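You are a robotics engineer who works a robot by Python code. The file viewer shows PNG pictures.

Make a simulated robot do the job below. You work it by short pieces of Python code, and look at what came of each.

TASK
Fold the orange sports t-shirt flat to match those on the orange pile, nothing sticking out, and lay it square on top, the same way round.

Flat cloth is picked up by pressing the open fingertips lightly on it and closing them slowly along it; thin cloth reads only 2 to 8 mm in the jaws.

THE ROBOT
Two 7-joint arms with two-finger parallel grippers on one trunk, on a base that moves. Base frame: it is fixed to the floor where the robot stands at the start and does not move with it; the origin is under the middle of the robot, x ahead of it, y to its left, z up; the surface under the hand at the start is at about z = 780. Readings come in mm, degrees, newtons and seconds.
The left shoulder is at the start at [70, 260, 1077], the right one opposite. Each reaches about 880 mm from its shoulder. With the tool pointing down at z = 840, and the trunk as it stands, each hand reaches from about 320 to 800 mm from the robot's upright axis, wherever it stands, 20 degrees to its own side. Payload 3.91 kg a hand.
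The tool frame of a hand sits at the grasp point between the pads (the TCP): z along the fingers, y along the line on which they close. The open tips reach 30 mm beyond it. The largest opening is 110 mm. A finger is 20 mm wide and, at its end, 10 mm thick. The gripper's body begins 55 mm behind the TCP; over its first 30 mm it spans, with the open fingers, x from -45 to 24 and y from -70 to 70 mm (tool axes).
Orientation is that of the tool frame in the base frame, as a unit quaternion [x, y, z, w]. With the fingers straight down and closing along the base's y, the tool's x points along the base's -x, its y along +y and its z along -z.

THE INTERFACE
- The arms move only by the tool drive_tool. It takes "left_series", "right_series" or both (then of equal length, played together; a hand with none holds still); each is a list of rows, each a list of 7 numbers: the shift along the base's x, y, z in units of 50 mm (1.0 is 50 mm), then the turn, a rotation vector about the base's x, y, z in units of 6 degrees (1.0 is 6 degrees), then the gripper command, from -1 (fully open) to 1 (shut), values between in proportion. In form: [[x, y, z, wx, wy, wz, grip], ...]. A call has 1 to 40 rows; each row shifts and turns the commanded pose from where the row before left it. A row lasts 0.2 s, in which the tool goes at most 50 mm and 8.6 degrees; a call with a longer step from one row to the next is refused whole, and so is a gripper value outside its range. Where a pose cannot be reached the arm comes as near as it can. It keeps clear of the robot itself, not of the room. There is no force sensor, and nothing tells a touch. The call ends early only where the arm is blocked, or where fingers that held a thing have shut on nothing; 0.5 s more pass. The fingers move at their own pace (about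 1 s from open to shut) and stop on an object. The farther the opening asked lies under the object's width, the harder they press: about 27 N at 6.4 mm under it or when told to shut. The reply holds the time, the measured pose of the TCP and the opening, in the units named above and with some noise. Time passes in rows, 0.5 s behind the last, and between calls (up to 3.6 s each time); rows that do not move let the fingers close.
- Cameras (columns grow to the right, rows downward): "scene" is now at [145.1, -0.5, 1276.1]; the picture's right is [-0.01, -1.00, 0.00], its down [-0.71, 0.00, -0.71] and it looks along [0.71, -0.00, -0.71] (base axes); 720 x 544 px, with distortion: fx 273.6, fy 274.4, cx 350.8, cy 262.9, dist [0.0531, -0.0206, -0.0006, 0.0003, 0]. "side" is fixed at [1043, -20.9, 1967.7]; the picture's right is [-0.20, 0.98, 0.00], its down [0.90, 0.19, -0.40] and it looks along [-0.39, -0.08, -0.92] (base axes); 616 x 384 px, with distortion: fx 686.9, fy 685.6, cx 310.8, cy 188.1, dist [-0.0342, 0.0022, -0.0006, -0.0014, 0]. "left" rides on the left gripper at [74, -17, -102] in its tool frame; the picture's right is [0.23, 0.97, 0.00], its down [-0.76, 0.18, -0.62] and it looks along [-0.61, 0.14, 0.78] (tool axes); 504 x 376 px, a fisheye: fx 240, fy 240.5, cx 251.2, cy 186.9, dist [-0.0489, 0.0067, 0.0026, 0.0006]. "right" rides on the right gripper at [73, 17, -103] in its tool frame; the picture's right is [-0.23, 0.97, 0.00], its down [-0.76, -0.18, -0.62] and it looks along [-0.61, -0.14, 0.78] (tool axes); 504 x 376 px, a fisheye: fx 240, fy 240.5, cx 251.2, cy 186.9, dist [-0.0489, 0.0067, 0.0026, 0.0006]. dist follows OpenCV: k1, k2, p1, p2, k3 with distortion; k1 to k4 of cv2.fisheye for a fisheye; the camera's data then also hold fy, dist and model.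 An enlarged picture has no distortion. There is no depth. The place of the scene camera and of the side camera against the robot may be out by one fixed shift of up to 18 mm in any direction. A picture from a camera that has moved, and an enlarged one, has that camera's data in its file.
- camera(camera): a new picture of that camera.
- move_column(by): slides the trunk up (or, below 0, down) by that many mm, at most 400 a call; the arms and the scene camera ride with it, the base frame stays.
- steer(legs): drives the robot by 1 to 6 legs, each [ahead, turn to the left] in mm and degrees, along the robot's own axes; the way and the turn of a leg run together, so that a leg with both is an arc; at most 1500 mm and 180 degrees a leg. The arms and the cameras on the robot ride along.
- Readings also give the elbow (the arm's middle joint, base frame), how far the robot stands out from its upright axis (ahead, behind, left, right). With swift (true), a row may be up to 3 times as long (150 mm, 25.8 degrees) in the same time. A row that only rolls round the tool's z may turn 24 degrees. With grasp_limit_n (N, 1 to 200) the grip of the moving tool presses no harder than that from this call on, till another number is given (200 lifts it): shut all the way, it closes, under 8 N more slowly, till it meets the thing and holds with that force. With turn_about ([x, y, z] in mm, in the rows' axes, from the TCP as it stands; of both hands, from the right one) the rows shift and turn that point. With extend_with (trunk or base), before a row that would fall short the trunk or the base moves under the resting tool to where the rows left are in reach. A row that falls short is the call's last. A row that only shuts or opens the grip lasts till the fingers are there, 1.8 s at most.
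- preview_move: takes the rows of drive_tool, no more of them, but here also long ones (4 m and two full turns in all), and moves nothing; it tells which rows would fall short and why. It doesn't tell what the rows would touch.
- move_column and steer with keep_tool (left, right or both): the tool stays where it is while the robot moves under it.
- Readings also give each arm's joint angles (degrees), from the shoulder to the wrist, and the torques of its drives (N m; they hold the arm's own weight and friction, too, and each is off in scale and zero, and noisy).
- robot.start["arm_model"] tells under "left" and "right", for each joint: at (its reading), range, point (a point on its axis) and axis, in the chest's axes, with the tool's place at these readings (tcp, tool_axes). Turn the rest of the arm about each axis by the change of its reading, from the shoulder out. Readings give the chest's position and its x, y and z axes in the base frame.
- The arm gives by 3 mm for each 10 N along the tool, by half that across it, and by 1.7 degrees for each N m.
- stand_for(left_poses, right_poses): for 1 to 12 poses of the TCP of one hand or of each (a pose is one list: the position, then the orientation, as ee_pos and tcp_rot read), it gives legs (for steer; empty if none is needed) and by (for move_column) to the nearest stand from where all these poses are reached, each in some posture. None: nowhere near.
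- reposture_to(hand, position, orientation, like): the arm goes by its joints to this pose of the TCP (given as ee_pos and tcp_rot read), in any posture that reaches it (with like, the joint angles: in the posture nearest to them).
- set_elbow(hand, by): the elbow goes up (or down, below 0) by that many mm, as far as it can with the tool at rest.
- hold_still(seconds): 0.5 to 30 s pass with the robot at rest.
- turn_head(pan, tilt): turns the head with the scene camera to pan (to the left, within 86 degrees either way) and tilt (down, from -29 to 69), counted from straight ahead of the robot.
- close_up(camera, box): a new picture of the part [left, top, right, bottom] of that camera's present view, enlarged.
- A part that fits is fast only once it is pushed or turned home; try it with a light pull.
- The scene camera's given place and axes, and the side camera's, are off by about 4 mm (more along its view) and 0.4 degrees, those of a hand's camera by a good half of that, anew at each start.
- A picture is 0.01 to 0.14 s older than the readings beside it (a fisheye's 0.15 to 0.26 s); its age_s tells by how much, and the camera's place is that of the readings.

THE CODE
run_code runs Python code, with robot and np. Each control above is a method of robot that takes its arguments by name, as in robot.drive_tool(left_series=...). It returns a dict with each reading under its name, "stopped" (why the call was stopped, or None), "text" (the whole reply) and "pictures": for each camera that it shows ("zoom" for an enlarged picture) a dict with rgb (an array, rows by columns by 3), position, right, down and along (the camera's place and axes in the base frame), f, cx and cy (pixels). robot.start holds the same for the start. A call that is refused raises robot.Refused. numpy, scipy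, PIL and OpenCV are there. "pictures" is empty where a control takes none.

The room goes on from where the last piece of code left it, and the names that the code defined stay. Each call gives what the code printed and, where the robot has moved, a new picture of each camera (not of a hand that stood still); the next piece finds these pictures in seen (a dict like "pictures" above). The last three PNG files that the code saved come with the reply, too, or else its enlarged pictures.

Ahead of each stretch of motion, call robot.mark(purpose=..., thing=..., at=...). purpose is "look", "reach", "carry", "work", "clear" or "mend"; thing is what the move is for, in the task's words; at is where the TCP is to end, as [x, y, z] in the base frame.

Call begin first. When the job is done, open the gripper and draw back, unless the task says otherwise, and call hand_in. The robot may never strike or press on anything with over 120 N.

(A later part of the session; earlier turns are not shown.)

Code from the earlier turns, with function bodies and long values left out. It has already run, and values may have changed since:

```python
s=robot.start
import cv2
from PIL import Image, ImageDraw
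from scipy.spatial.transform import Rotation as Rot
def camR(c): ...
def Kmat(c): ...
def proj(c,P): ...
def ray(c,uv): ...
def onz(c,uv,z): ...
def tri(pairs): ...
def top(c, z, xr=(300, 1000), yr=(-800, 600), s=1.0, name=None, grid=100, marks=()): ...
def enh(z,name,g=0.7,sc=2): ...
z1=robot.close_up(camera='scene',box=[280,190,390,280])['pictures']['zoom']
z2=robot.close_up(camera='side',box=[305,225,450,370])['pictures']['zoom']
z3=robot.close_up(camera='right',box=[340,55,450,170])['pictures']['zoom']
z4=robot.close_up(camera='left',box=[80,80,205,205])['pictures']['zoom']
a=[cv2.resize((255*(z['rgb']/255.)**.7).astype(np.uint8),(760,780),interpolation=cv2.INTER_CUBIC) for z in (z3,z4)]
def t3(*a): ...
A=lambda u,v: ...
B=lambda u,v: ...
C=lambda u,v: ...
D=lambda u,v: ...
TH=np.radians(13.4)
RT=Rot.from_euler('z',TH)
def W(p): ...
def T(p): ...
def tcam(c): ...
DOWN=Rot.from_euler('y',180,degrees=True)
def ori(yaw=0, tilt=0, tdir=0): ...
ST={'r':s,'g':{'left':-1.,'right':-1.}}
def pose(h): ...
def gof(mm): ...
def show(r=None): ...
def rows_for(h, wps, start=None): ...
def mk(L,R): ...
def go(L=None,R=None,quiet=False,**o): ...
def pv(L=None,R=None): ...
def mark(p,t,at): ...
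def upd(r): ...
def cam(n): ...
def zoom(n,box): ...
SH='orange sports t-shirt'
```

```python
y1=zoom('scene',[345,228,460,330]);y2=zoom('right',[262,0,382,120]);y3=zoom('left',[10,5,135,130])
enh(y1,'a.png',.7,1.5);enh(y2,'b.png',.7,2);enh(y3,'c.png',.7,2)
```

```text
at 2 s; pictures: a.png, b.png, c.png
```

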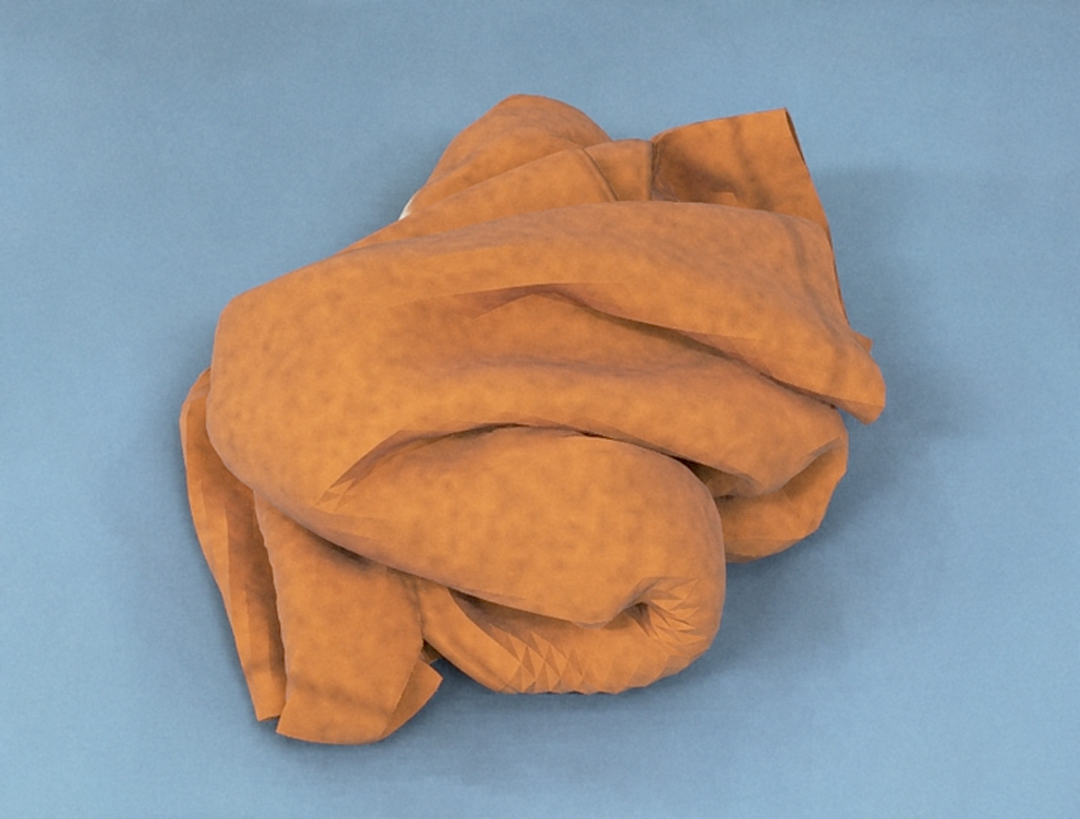

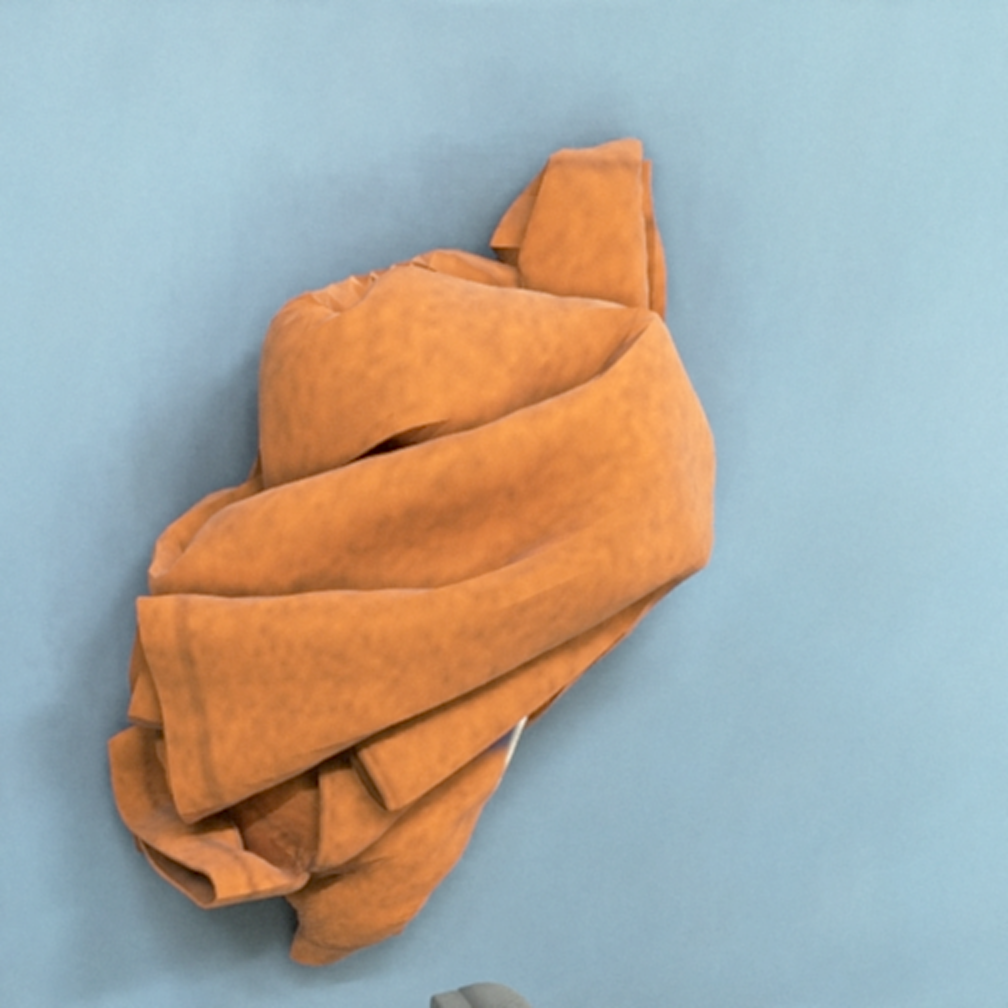

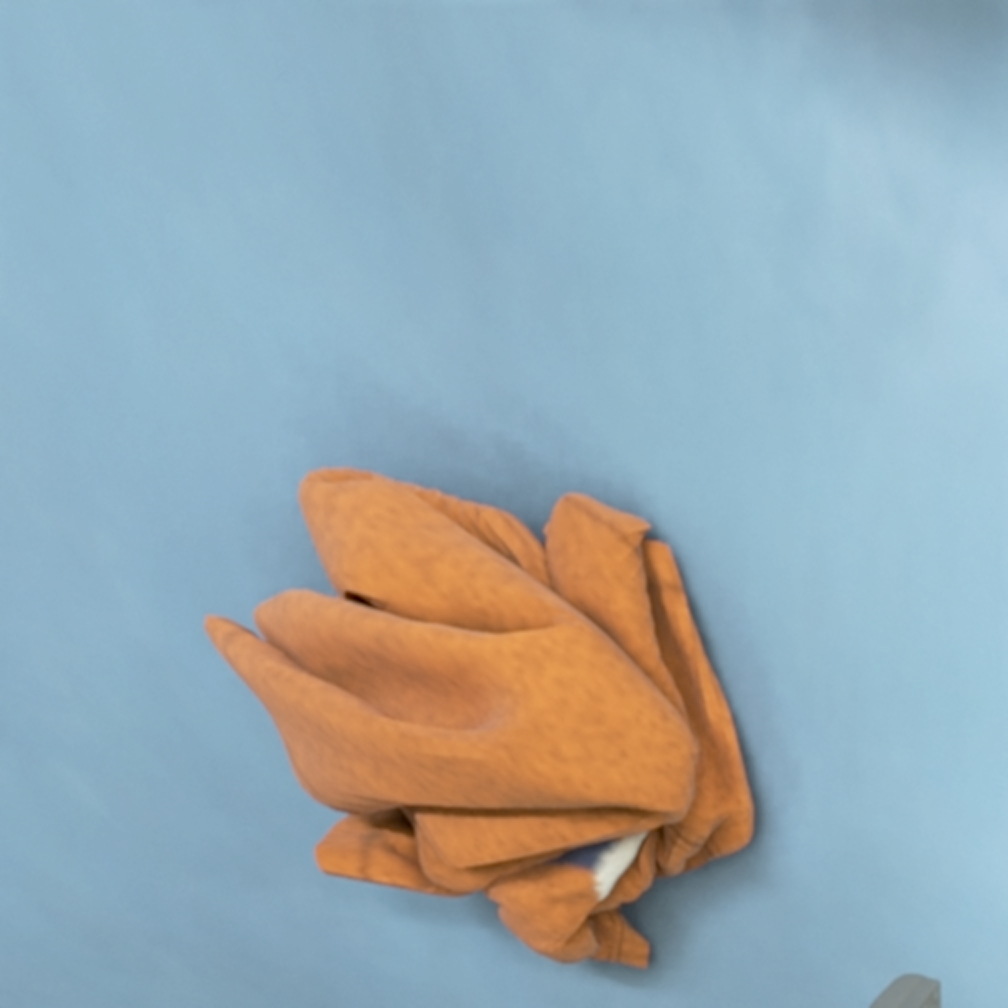

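```python
A=lambda u,v:(y1,[u/1.5,v/1.5]);B=lambda u,v:(y2,[u/2,v/2]);C=lambda u,v:(y3,[u/2,v/2]);S=lambda u,v:(tcam(z2),[u/2,v/2])
print('hem corner');t3(B(138,598),C(206,618));t3(B(138,598),C(206,618),A(885,395),S(352,240))
print('cuff near');t3(B(640,140),C(650,526));t3(B(640,140),C(650,526),A(277,733),S(820,52))
print('cuff near2');t3(B(651,161),C(668,543));t3(B(651,161),C(668,543),A(257,720),S(833,67))
print('cuff near3');t3(B(492,243),A(442,680),S(700,85))
print('cuff near4');t3(B(552,152),C(570,494),S(742,43))
print('tube');t3(B(214,903),C(322,870));t3(B(214,903),C(322,870),A(787,108),S(403,490))
print('tube low');t3(B(137,840),S(328,502))
print('tube root');t3(B(308,873),A(653,140),S(522,532))
print('mid corner');t3(B(392,808),C(452,866));t3(B(392,808),C(452,866),A(582,149),S(603,450))
print('flap');t3(B(109,738),S(309,410))
print('collar');t3(C(648,967),S(668,720))
print('apex');t3(B(655,315),S(822,124),A(325,505))
```

```text
hem corner
[ 687.4 -227.4  831.3] [1.9, 1.9]
[ 682.9 -223.8  834.5] [7.1, 2.1, 3.9, 7.3]
cuff near
[613.4 -63.5 788.2] [2.2, 2.2]
[608.  -59.7 788.9] [8.4, 4.3, 5.9, 8.2]
cuff near2
[617.7 -58.8 785.8] [2.9, 2.9]
[612.7 -55.  787. ] [8.8, 3.4, 5.8, 7.9]
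cuff near3
[ 619.6 -101.8  791.6] [9.4, 3.0, 8.1]
cuff near4
[607.6 -88.5 799.6] [6.8, 2.7, 8.2]
tube
[ 780.4 -216.8  855.2] [3.0, 3.0]
[ 772.6 -211.7  860.5] [10.1, 2.9, 5.2, 9.3]
tube low
[ 761.1 -236.7  837.1] [2.5, 2.5]
tube root
[ 778.4 -175.9  841.9] [7.8, 3.9, 5.4]
mid corner
[ 763.  -153.8  854.3] [2.4, 2.4]
[ 758. -150.  857.] [7.8, 1.1, 4.4, 6.3]
flap
[ 728.5 -241.   824.8] [2.1, 2.1]
collar
[ 826.  -126.4  794.6] [1.7, 1.7]
apex
[647.1 -69.1 831. ] [9.1, 7.7, 2.4]
at 2 s; pictures: none, as the robot has not moved
```

```python
L=[([618,-76,885],ori(0),gof(66),12)]
R=[([778,-214,935],ori(80),gof(42),12)]
pv(L,R)
mark('reach',SH,[618,-76,885])
r=go(L,R)
```

```text
left hand would fall short: row 8, 9, 10, 11, 12 (row 8: joint 5, 7 at its end (1 is at the shoulder); short by 28.0 mm and 0.0 degrees; another posture of the arm reaches the last pose; with extend_with the robot looks for a place from which the rows are in reach)
left [655.1  34.7 953.2] z [-0.0, -0.0, -1.0] y [0.0, 1.0, -0.0] open 80.9 q [113.9, 5.9, -99.4, 89.6, -83.3, 23.8, 172.8]
right [ 760.2 -233.2 1002.9] z [0.0, -0.0, -1.0] y [-0.8, 0.59, -0.0] open 65.0 q [127.2, 11.7, -134.4, 71.9, -68.1, 45.0, 91.2]
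t 4.2 base [138.2 -15.5] 0.0 chest z 1077.0 stopped None
at 4 s; pictures: scene, right, left, side
```

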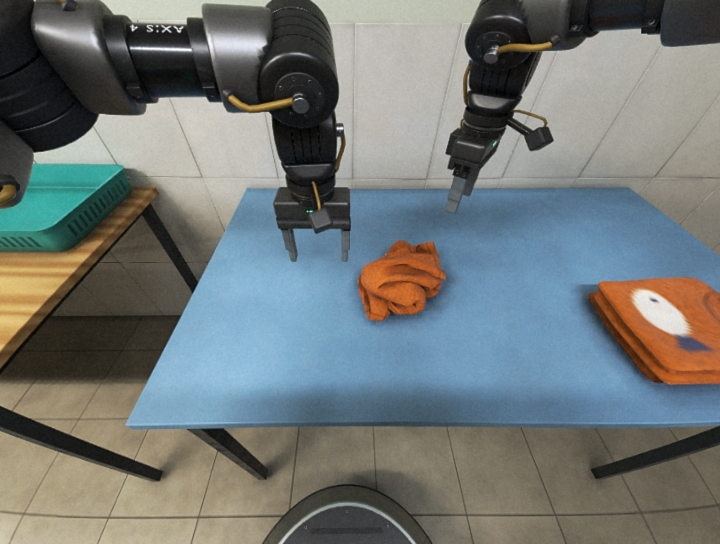

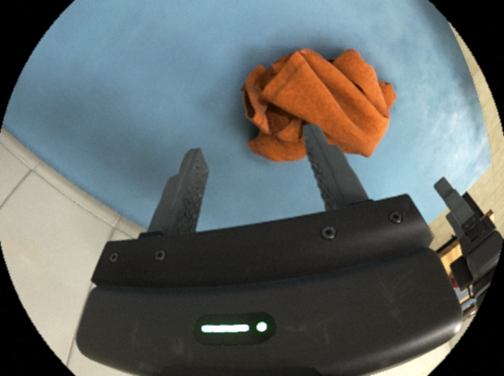

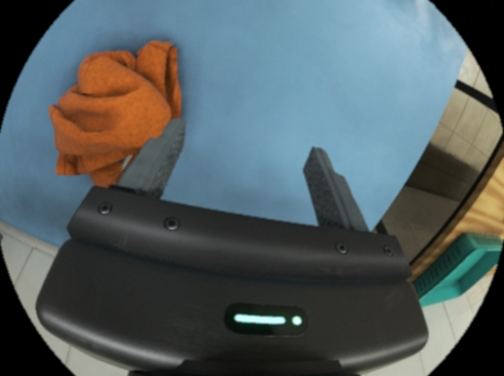

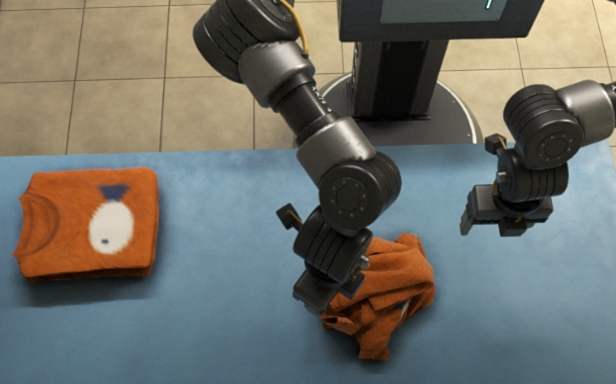

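```python
from scipy.optimize import least_squares
AM=s['arm_model']
def fk(h,q,full=False):
    m=AM[h];R=np.eye(3);t=np.zeros(3);pts=[]
    for i in range(7):
        p=np.array(m['point'][i]);pts.append(R@p+t)
        Ri=Rot.from_rotvec(np.array(m['axis'][i])/np.linalg.norm(m['axis'][i])*np.radians(q[i]-m['at'][i])).as_matrix()
        t=R@(p-Ri@p)+t;R=R@Ri
    P=R@np.array(m['tcp'])+t;Q=R@np.array(m['tool_axes']).T
    return (P,Q,np.array(pts)) if full else (P,Q)
def chest(dz=0,base=None):
    r=ST['r']
    if base is None: return T(r['chest position'])+[0,0,dz],RT.inv().as_matrix()@np.array(r['chest axes']).T
    return np.array([base[0],base[1],r['chest position'][2]+dz]),Rot.from_euler('z',base[2],degrees=True).as_matrix()
def ik(h,p,R,q0=None,dz=0,base=None,marg=4):
    c,Rc=chest(dz,base);pl=Rc.T@(np.array(p)-c);Rl=Rc.T@R.as_matrix();rg=np.array(AM[h]['range'])
    q0=np.array(ST['r'][h+'_joint angles'] if q0 is None else q0,float);lo,hi=rg[:,0]+marg,rg[:,1]-marg
    def f(q):
        P,Q=fk(h,q);return np.r_[P-pl,Rot.from_matrix(Q@Rl.T).as_rotvec()*200,(q-q0)*.01]
    o=least_squares(f,np.clip(q0,lo+.1,hi-.1),bounds=(lo,hi),max_nfev=60);return o.x,float(np.linalg.norm(o.fun[:6]))
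for h in ('left','right'):
    P,Q=fk(h,ST['r'][h+'_joint angles']);c,Rc=chest();print(c+Rc@P,pose(h)[0])
for yaw in (0,-20,-40,-90): print(yaw,ik('left',[618,-76,812],ori(yaw)))
_go=go
def go(L=None,R=None,quiet=False,force=False,**o):
    kw,gs=mk(L,R)
    if not force and not o.get('extend_with'):
        t=robot.preview_move(**kw)['text']
        if 'fall short' in t and 'would fall short' in t: raise RuntimeError('NOT MOVED: '+t)
    return _go(L,R,quiet,**o)
pv([([618,-76,885],ori(-30),gof(66),5),([618,-76,812],None,None,3)],[([778,-214,935],ori(80),gof(42),5),([778,-214,855],None,None,3)])
y4=zoom('right',[225,25,405,185]);y5=zoom('left',[40,25,200,195])
enh(y4,'a.png',.7,2);enh(y5,'b.png',.7,2)
```

```text
[655.1  34.8 953.3] [655.1  34.7 953.2]
[ 759.8 -232.7 1002.9] [ 760.2 -233.2 1002.9]
0 (array([  96.5,  -11.8, -102. ,   71.6,  -80. ,   14.4,  168. ]), 28.777811012206662)
-20 (array([ 101. ,  -10.4, -106.7,   83.3,  -72.6,   12.9,  163.7]), 0.0007323598697402137)
-40 (array([ 102.6,  -10.8, -109.3,   84. ,  -69.7,   14.6,  145. ]), 0.0013642486723888505)
-90 (array([ 107.4,  -12.4, -116.5,   85.9,  -60.8,   19. ,   98.9]), 0.00309177419756111)
every row is in reach
at 4 s; pictures: scene, side, a.png, b.png
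```

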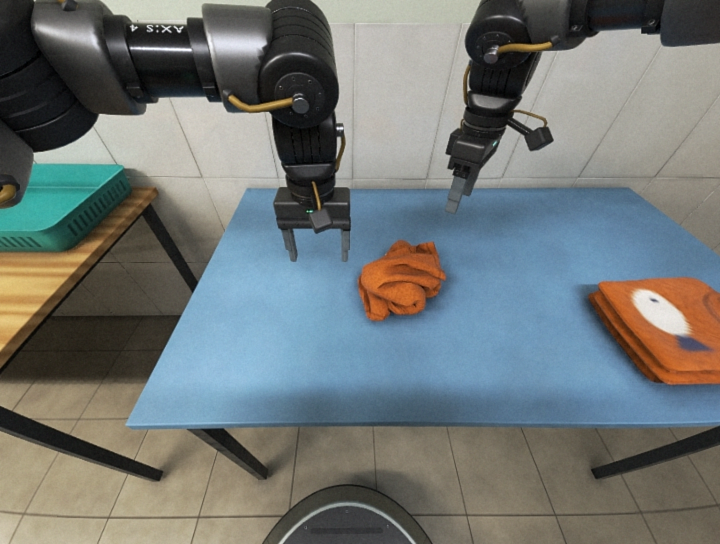

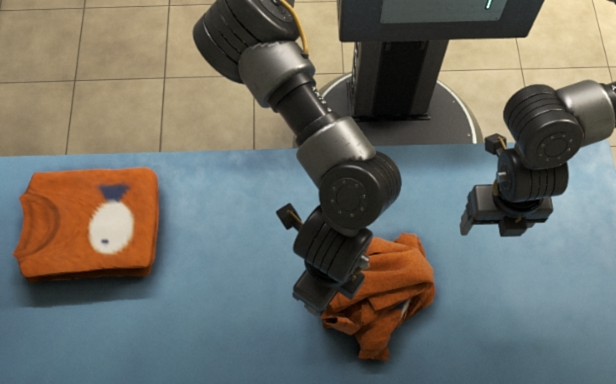

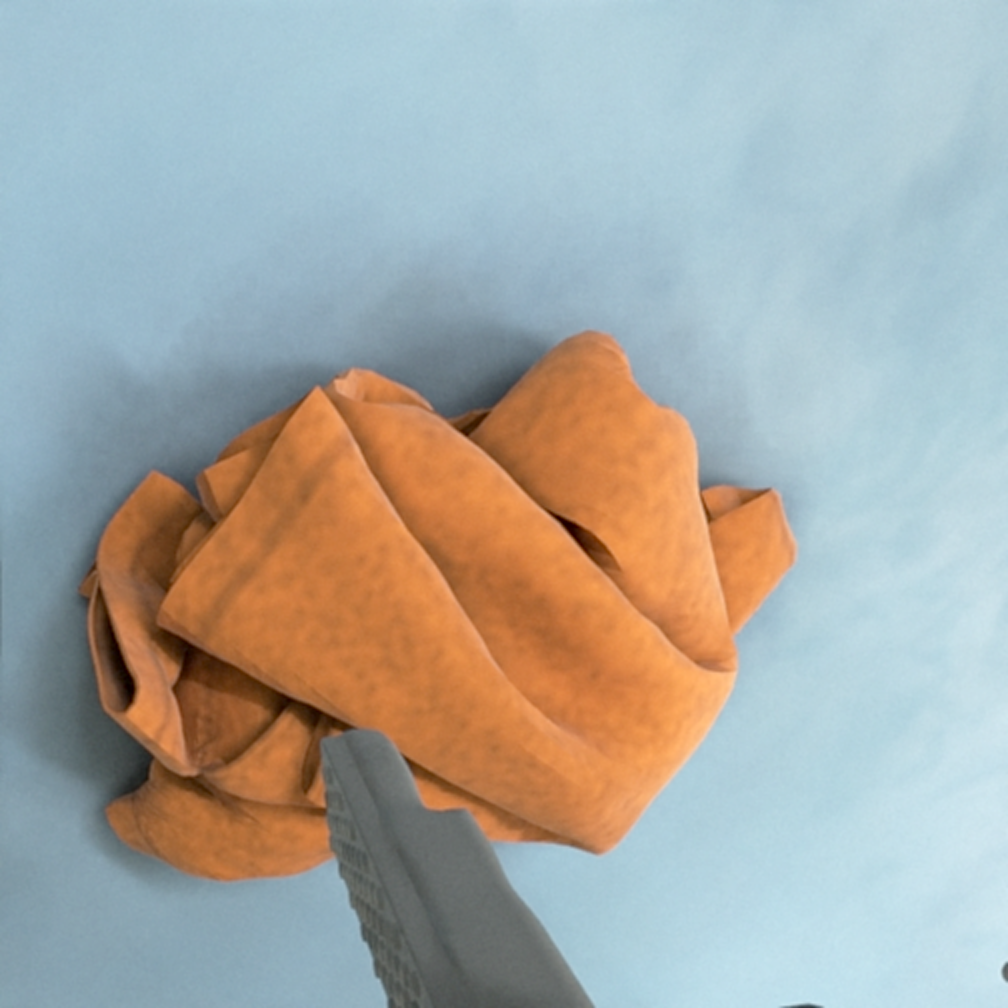

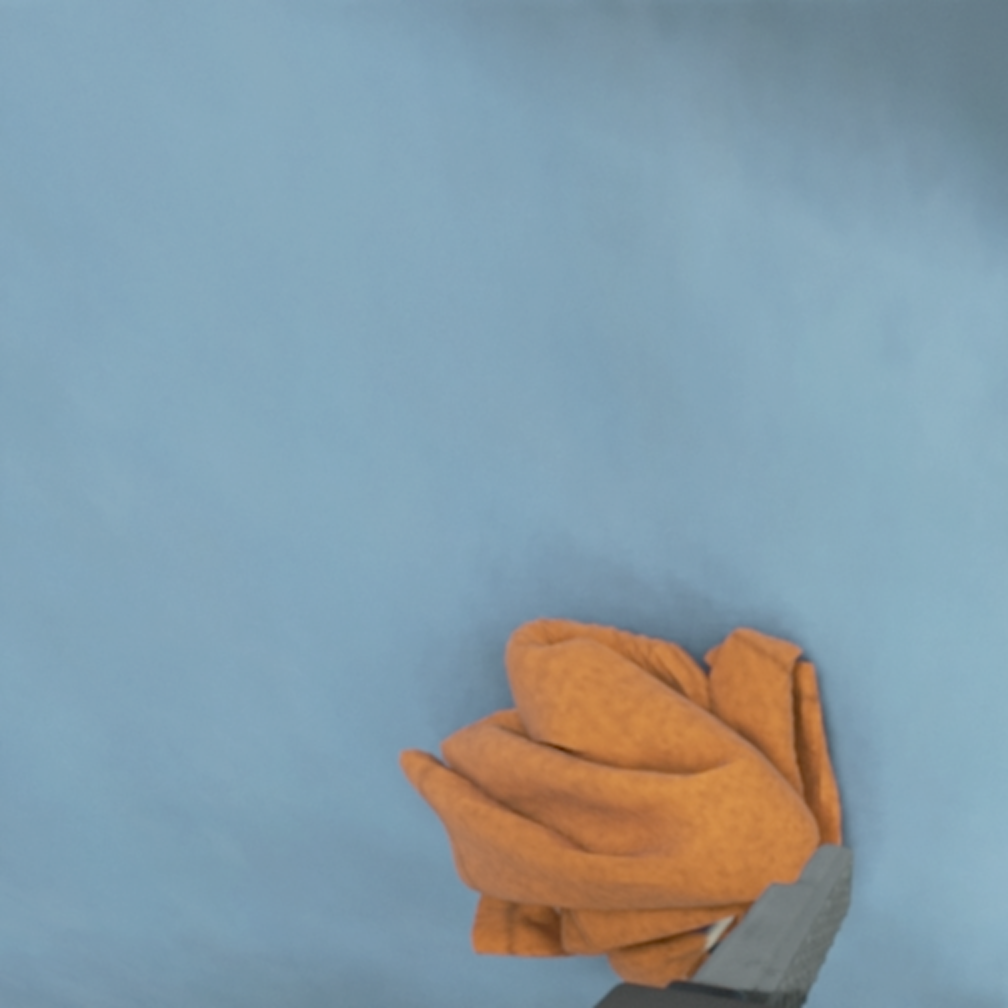

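```python
D=lambda u,v:(y4,[u/2,v/2]);E=lambda u,v:(y5,[u/2,v/2])
print('hem corner');t3(D(318,387),E(402,757));t3(D(318,387),B(138,598));t3(E(402,757),C(206,618))
print('tube top');t3(D(110,714),E(474,950));t3(D(110,714),B(214,903))
print('tube root');t3(D(195,772),B(308,873))
print('tube low');t3(D(97,590),B(137,840))
print('hem far');t3(D(158,624),B(183,818))
print('cuff');t3(E(803,651),B(640,140));t3(E(803,651),C(650,526));t3(E(812,662),B(651,161));t3(E(742,630),D(775,490),B(552,152));t3(E(706,657),B(492,243))
print(onz(y5,[[706/2,657/2]],790), onz(y5,[[742/2,630/2]],800))
```

```text
hem corner
[ 688.7 -227.   830.1] [1.0, 1.0]
[ 689.5 -227.   831.4] [0.3, 0.3]
[ 684.3 -219.5  837.4] [0.1, 0.1]
tube top
[ 782.2 -218.   851.8] [3.3, 3.3]
[ 786.3 -215.5  848.1] [0.2, 0.2]
tube root
[ 786.2 -179.6  839.1] [0.2, 0.2]
tube low
[ 765.2 -238.3  826.9] [1.3, 1.3]
hem far
[ 756.7 -222.2  845.5] [1.5, 1.5]
cuff
[613.8 -63.3 786.6] [1.8, 1.8]
[611.4 -62.5 790.1] [0.2, 0.2]
[618.1 -59.3 785.4] [2.6, 2.6]
[611.6 -89.1 790.7] [1.8, 1.1, 1.0]
[ 626.2 -106.3  791.2] [2.1, 2.1]
[[ 624.3 -107.3  790. ]] [[608.8 -85.8 800. ]]
at 4 s; pictures: none, as the robot has not moved
```

```python
mark('reach',SH,[627,-76,812])
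r=go([([627,-76,875],ori(-25),gof(74),5),([627,-76,825],None,None,3),([627,-76,812],None,None,3)],
     [([790,-207,925],ori(78),gof(40),5),([790,-207,870],None,None,3),([790,-207,846],None,None,3)])
print(r['left_joint torques'],r['right_joint torques'])
```

```text
left [627.5 -75.5 812.2] z [-0.01, 0.01, -1.0] y [0.42, 0.91, 0.0] open 73.9 q [105.3, -12.2, -114.2, 82.3, -64.9, 18.8, 160.0]
right [ 790.1 -206.8  846.6] z [-0.01, -0.0, -1.0] y [-0.98, 0.21, 0.01] open 41.2 q [107.0, 9.7, -127.3, 62.9, -66.5, 30.5, 66.3]
t 6.9 base [138.2 -15.5] 0.0 chest z 1076.8 stopped None
[22.18, 4.09, 7.35, -5.29, 0.22, 0.18, -0.05] [27.0, -0.99, 6.61, -2.73, 0.03, 0.02, -0.1]
at 7 s; pictures: scene, right, left, side
```

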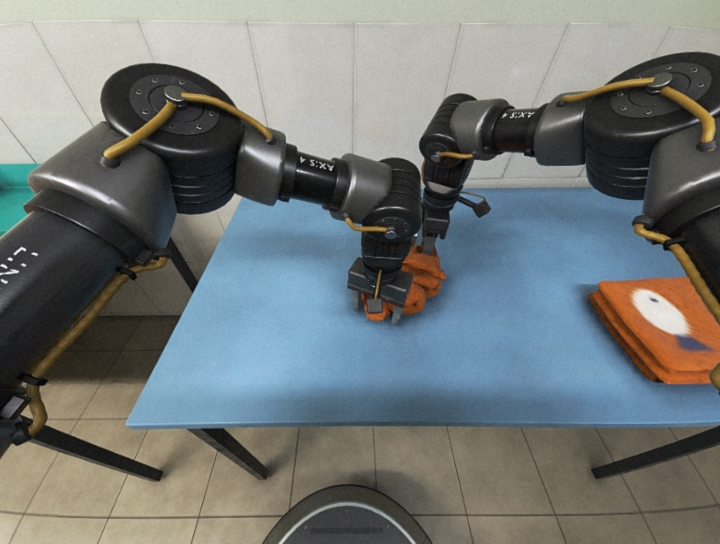

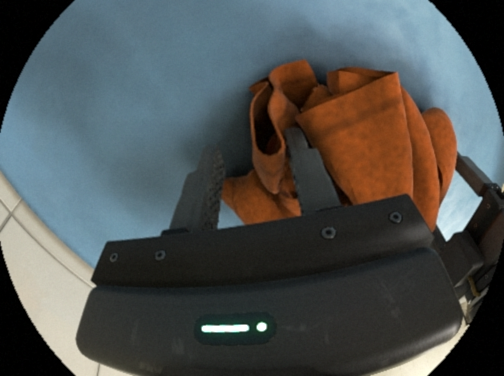

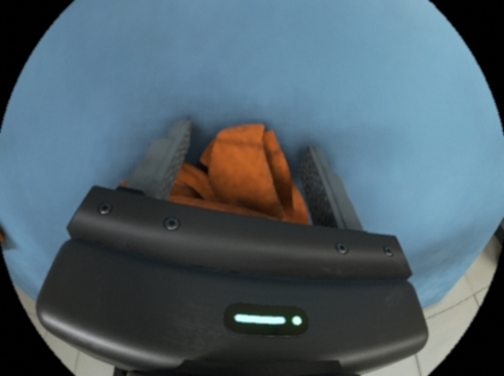

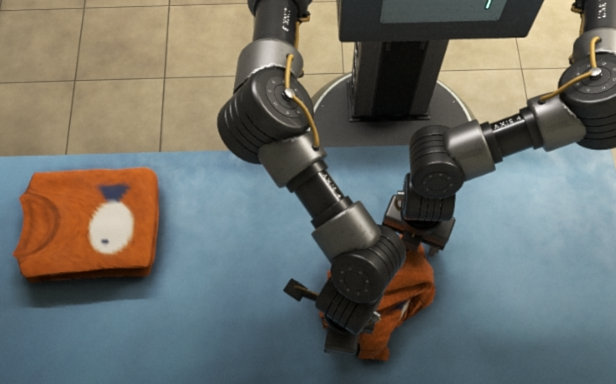

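```python
r=go([([627,-76,810],None,None,1),(None,None,1,7),(None,None,1,2)],
     [(None,None,None,1),([784,-206,845],None,1,7),(None,None,1,2)])
print(r['left_joint torques'],r['right_joint torques'])
```

```text
left [627.3 -76.6 810.3] z [-0.01, 0.0, -1.0] y [0.42, 0.91, 0.0] open 4.5 q [105.0, -12.3, -114.2, 82.1, -64.9, 18.6, 159.9]
right [ 784.  -206.7  844.9] z [-0.0, -0.0, -1.0] y [-0.98, 0.21, 0.0] open 2.5 q [107.2, 10.9, -126.1, 65.7, -66.5, 28.8, 67.7]
t 16.5 base [138.2 -15.5] 0.0 chest z 1076.8 stopped None
[22.45, 4.43, 7.1, -4.22, 0.29, 0.31, -0.07] [25.85, 0.0, 6.71, -2.78, -0.06, 0.06, -0.08]
at 17 s; pictures: scene, right, left, side
```

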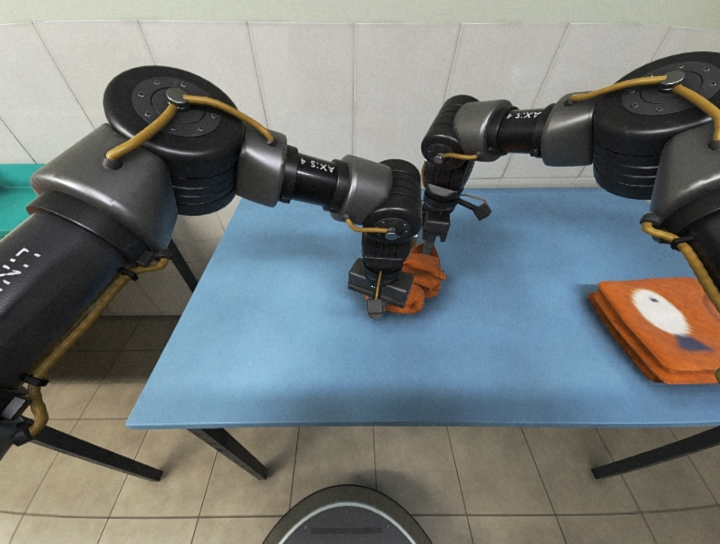

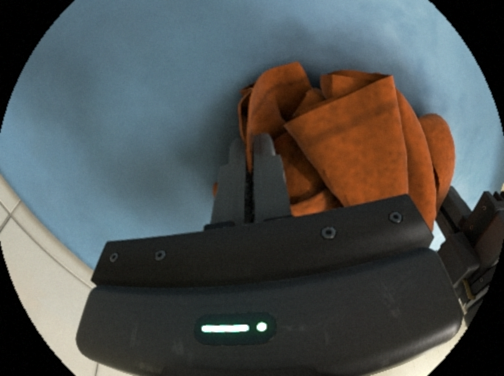

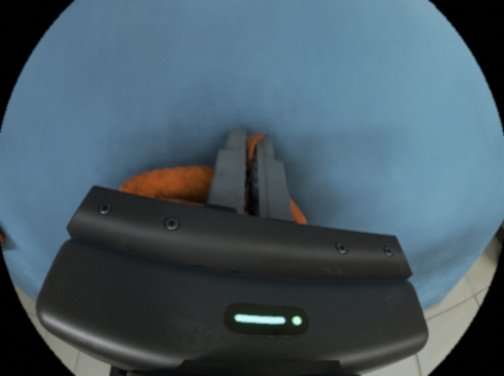

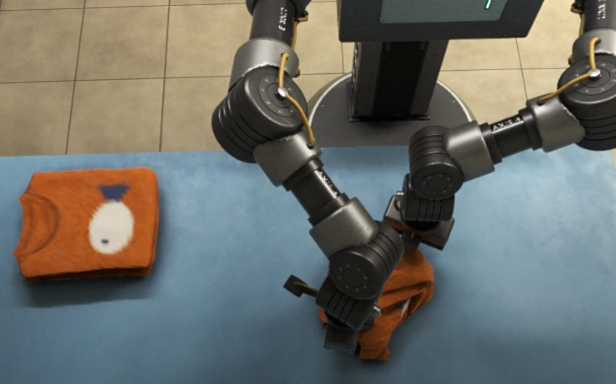

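```python
mark('work',SH,[700,60,1160])
r=go([([645,-45,920],ori(-50),None,5),([700,50,1160],ori(-90),None,9)],
     [([765,-215,950],ori(84),None,5),([700,-250,1160],ori(90),None,9)])
```

```text
left [ 699.4   50.8 1160.8] z [-0.0, -0.01, -1.0] y [1.0, 0.0, -0.0] open 4.2 q [145.0, -11.5, -144.5, 61.1, -61.5, 77.0, 64.4]
right [ 700.5 -249.5 1159.9] z [0.0, -0.0, -1.0] y [-1.0, 0.0, -0.0] open 2.5 q [146.4, 6.5, -146.6, 70.2, -74.6, 66.5, 43.4]
t 19.8 base [138.2 -15.5] 0.0 chest z 1076.1 stopped None
at 20 s; pictures: scene, right, left, side
```

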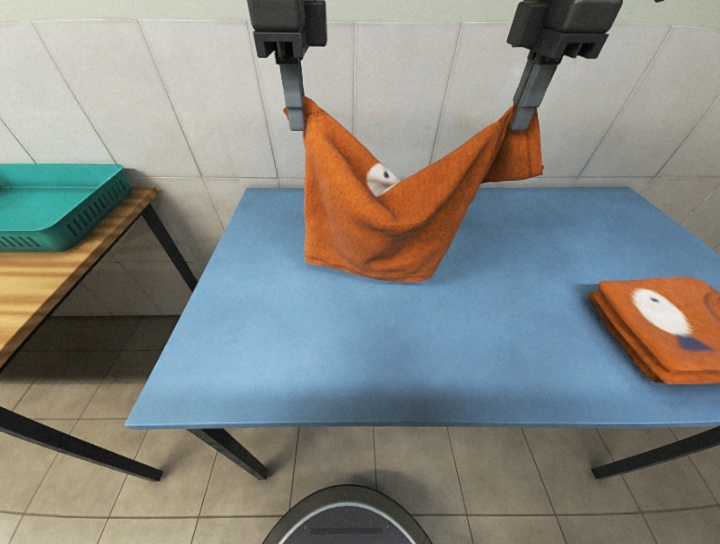

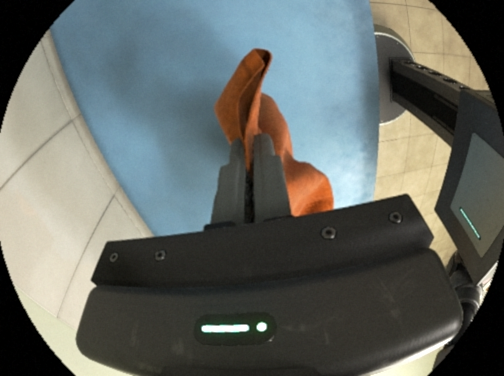

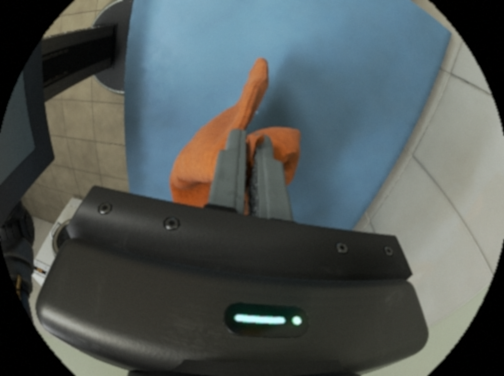

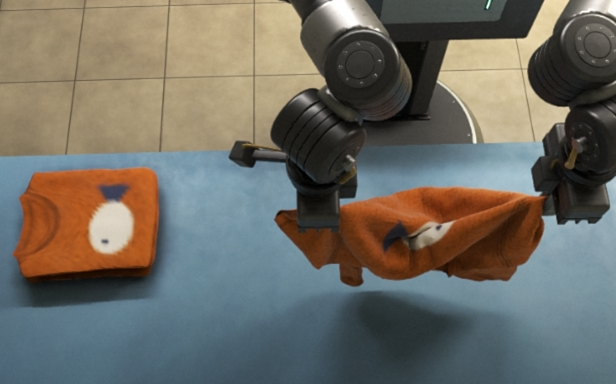

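```python
y1=zoom('scene',[275,85,555,295]);y2=zoom('side',[265,150,575,320])
enh(y1,'a.png',.7,2);enh(y2,'b.png',.6,2.3)
```

```text
at 22 s; pictures: a.png, b.png
```

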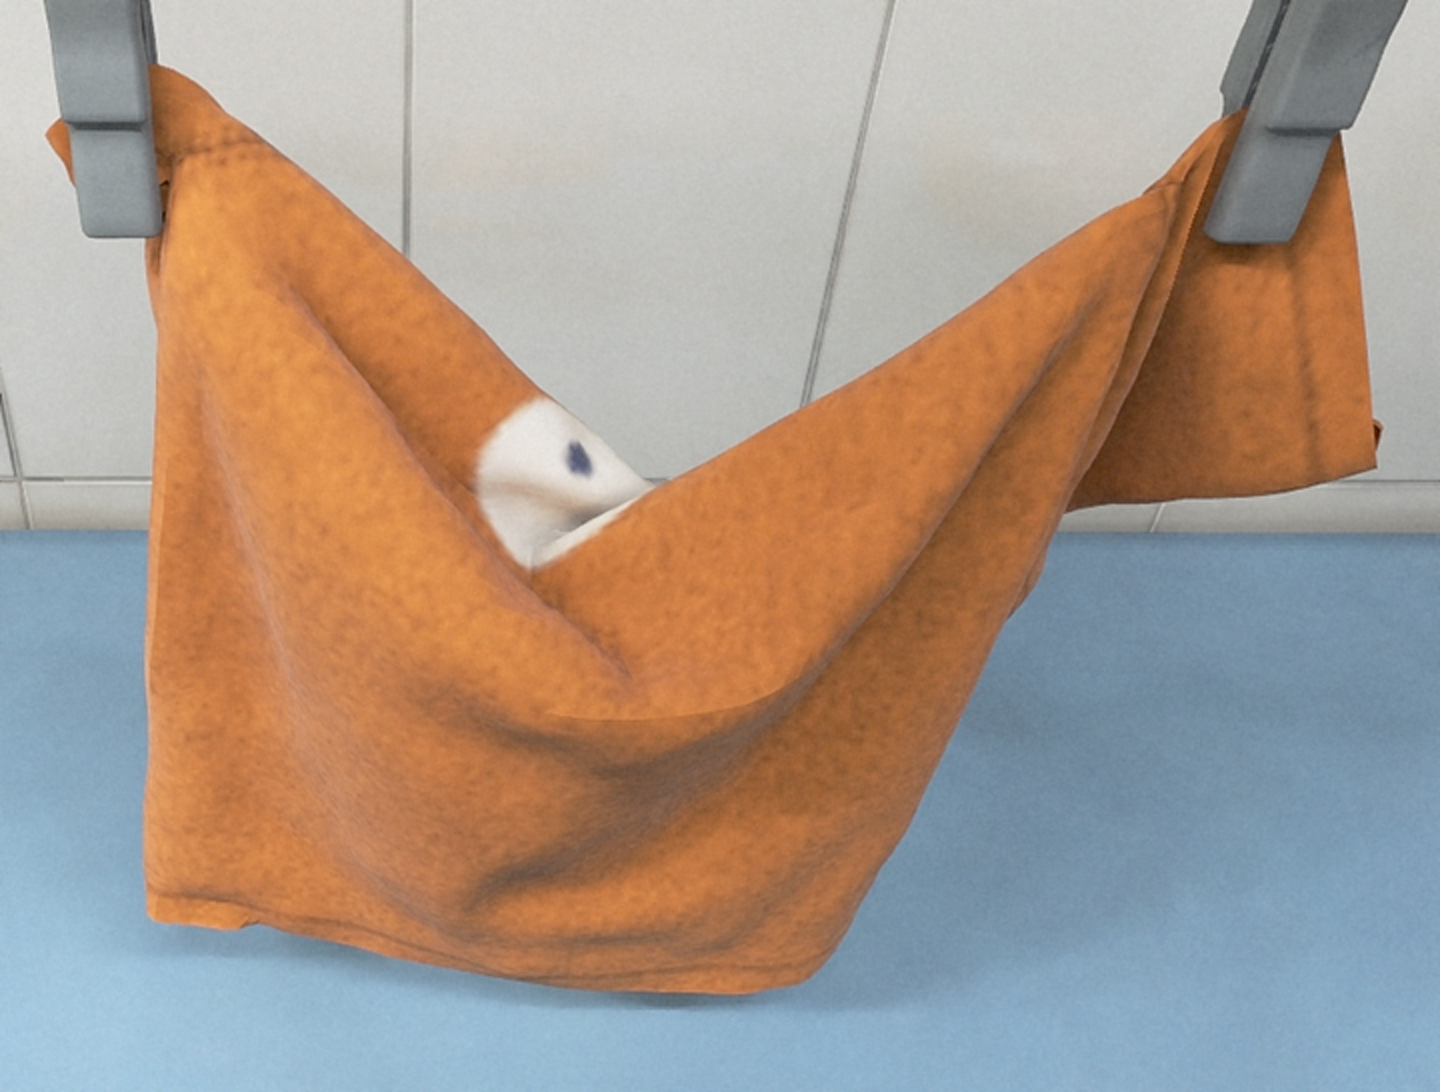

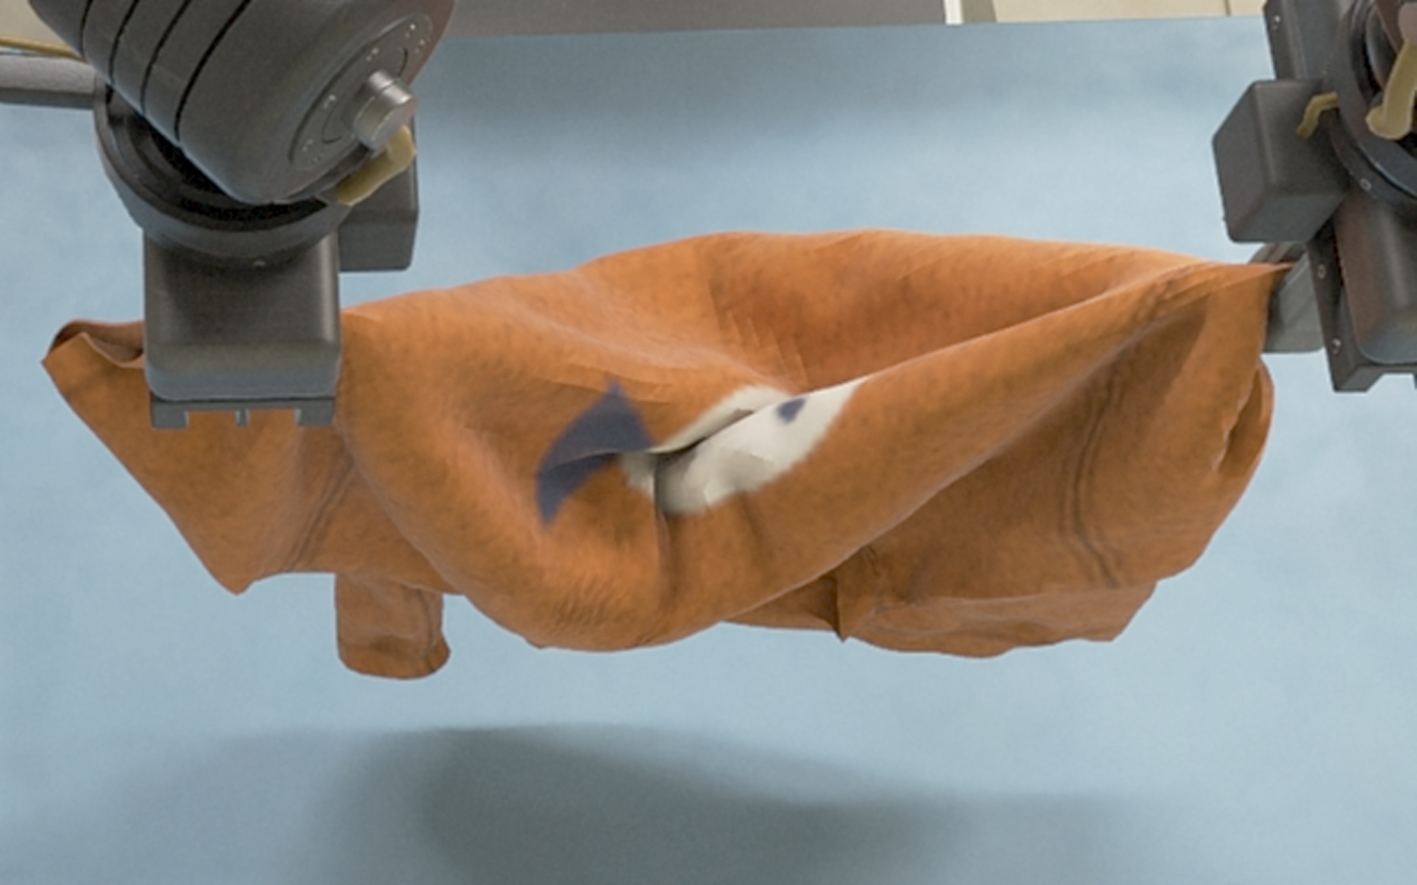

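```python
print(onz(y1,[[75,460],[400,495]],830))
def onu(c,uv,u):
    v=ray(c,uv); o=np.array(c['position'],float); return o+v*((u-o[0])/v[:,0])[:,None]
print(onu(y1,[[75,460],[400,495],[60,118],[625,121]],690))
mark('work',SH,[900,160,1150])
r=go([([900,162,1160],ori(-90,25,0),None,10),(None,None,None,2)],[([900,-202,1160],ori(90,25,0),None,10),(None,None,None,2)])
y1=zoom('scene',[240,90,500,290]);enh(y1,'a.png',.7,2)
```

```text
[[ 725.4   91.6  830. ]
 [ 684.3 -184.9  830. ]]
[[ 690.    83.   865.8]
 [ 690.  -187.4  823.6]
 [ 690.    59.  1130.2]
 [ 690.  -249.  1128.6]]
Traceback (most recent call last):
  File "code16", line 7, in <module>
    r=go([([900,162,1160],ori(-90,25,0),None,10),(None,None,None,2)],[([900,-202,1160],ori(90,25,0),None,10),(None,None,None,2)])
  File "code10", line 30, in go
    if 'fall short' in t and 'would fall short' in t: raise RuntimeError('NOT MOVED: '+t)
                                                      ^^^^^^^^^^^^^^^^^^^^^^^^^^^^^^^^^^^
RuntimeError: NOT MOVED: left hand would fall short: row 3, 4, 5, 6, 7, 8, 10 (row 3: joint 3 at its end (1 is at the shoulder); short by 13.0 mm and 1.0 degrees; another posture of the arm reaches the last pose; with extend_with the robot looks for a place from which the rows are in reach)
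right hand would fall short: row 6, 7, 8, 9, 10 (row 6: joint 3 at its end (1 is at the shoulder); short by 11.0 mm and 1.0 degrees; another posture of the arm reaches the last pose; with extend_with the robot looks for a place from which the rows are in reach)
at 22 s; pictures: scene, side
```

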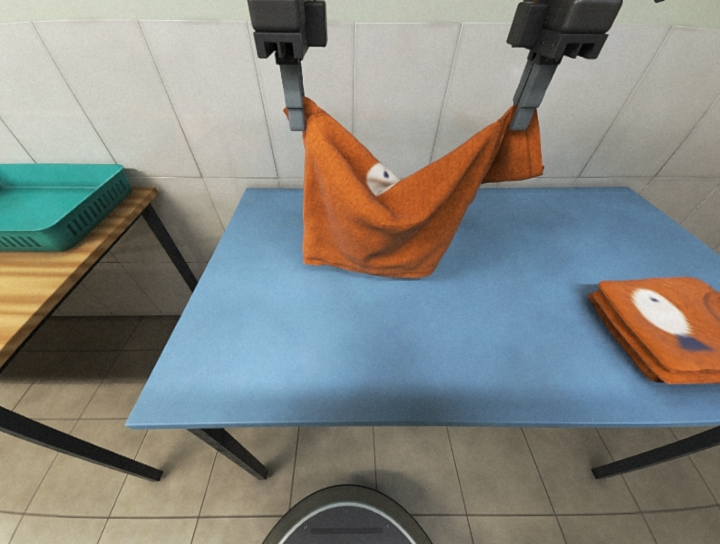

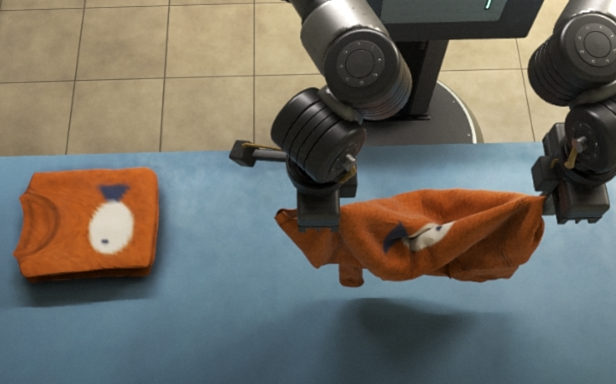

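```python
rng=np.random.default_rng(0)
def sols(h,p,R,n=25,dz=0,base=None):
    rg=np.array(AM[h]['range']);out=[]
    for i in range(n):
        q,e=ik(h,p,R,rng.uniform(rg[:,0],rg[:,1]),dz,base,marg=2)
        if e<1:
            c,Rc=chest(dz,base);el=c+Rc@fk(h,q,True)[2][3];out.append((el[2],q,el))
    out.sort(key=lambda a:-a[0])
    for z,q,el in out: print('  ',np.round(q).astype(int),'elbow',np.round(el))
for p,R in (([900,162,1130],ori(-90,25,0)),([640,162,830],ori(-90,45,0)),([900,162,810],ori(-90,0,0))):
    print(p);sols('left',p,R,14)
for t,u,z in ((0,850,1140),(10,870,1140),(15,890,1130),(20,900,1120),(25,900,1110)):
    print(t,u,z);pv([([u,162,z],ori(-90,t,0),None,10)],[([u,-202,z],ori(90,t,0),None,10)])
```

```text
[900, 162, 1130]
   [109  -2  -3   4 -57 -86 -31] elbow [ 555.  233. 1228.]
   [ 109  -13    2    4   57  -86 -134] elbow [ 547.  161. 1224.]
   [  90   -7   -1   46   -6 -111  -78] elbow [ 583.  200. 1104.]
[640, 162, 830]
   [ 118    1 -145  135  -56  -49  126] elbow [ 552.  238. 1234.]
   [ 106   13 -125  135  -82  -49  127] elbow [ 571.  308. 1165.]
   [  20   12  -26  135   -4 -107  -58] elbow [358. 309. 734.]
[900, 162, 810]
0 850 1140
left hand would fall short: row 2, 3, 4, 5, 6, 7, 8, 9, 10 (row 2: joint 3 at its end (1 is at the shoulder); short by 21.0 mm and 0.0 degrees; the last pose is in reach with the trunk moved by 50.0 mm; with extend_with the robot looks for a place from which the rows are in reach)
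right hand would fall short: row 2, 3, 4, 5, 6, 7, 8, 9, 10 (row 2: joint 3, 5 at its end (1 is at the shoulder); short by 9.0 mm and 0.0 degrees; another posture of the arm reaches the last pose; with extend_with the robot looks for a place from which the rows are in reach)
10 870 1140
left hand would fall short: row 2, 3, 4, 5, 6, 7, 8, 9, 10 (row 2: joint 3 at its end (1 is at the shoulder); short by 19.0 mm and 1.0 degrees; another posture of the arm reaches the last pose; with extend_with the robot looks for a place from which the rows are in reach)
right hand would fall short: row 3, 4, 5, 6, 7, 8, 9, 10 (row 3: joint 3, 5 at its end (1 is at the shoulder); short by 10.0 mm and 0.0 degrees; another posture of the arm reaches the last pose; with extend_with the robot looks for a place from which the rows are in reach)
15 890 1130
left hand would fall short: row 2, 3, 4, 5, 6, 7, 8, 9, 10 (row 2: joint 3 at its end (1 is at the shoulder); short by 13.0 mm and 1.0 degrees; another posture of the arm reaches the last pose; with extend_with the robot looks for a place from which the rows are in reach)
right hand would fall short: row 4, 5, 6, 7, 8, 9, 10 (row 4: joint 3, 5 at its end (1 is at the shoulder); short by 11.0 mm and 0.0 degrees; another posture of the arm reaches the last pose; with extend_with the robot looks for a place from which the rows are in reach)
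20 900 1120
left hand would fall short: row 3, 4, 5, 7, 8, 9, 10 (row 3: joint 3 at its end (1 is at the shoulder); short by 13.0 mm and 1.0 degrees; another posture of the arm reaches the last pose; with extend_with the robot looks for a place from which the rows are in reach)
right hand would fall short: row 6, 7, 8, 9, 10 (row 6: joint 3 at its end (1 is at the shoulder); short by 12.0 mm and 1.0 degrees; another posture of the arm reaches the last pose; with extend_with the robot looks for a place from which the rows are in reach)
25 900 1110
left hand would fall short: row 10 (row 10: joint 3 at its end (1 is at the shoulder); short by 13.0 mm and 1.0 degrees; another posture of the arm reaches the last pose; with extend_with the robot looks for a place from which the rows are in reach)
at 22 s; pictures: scene, side
```

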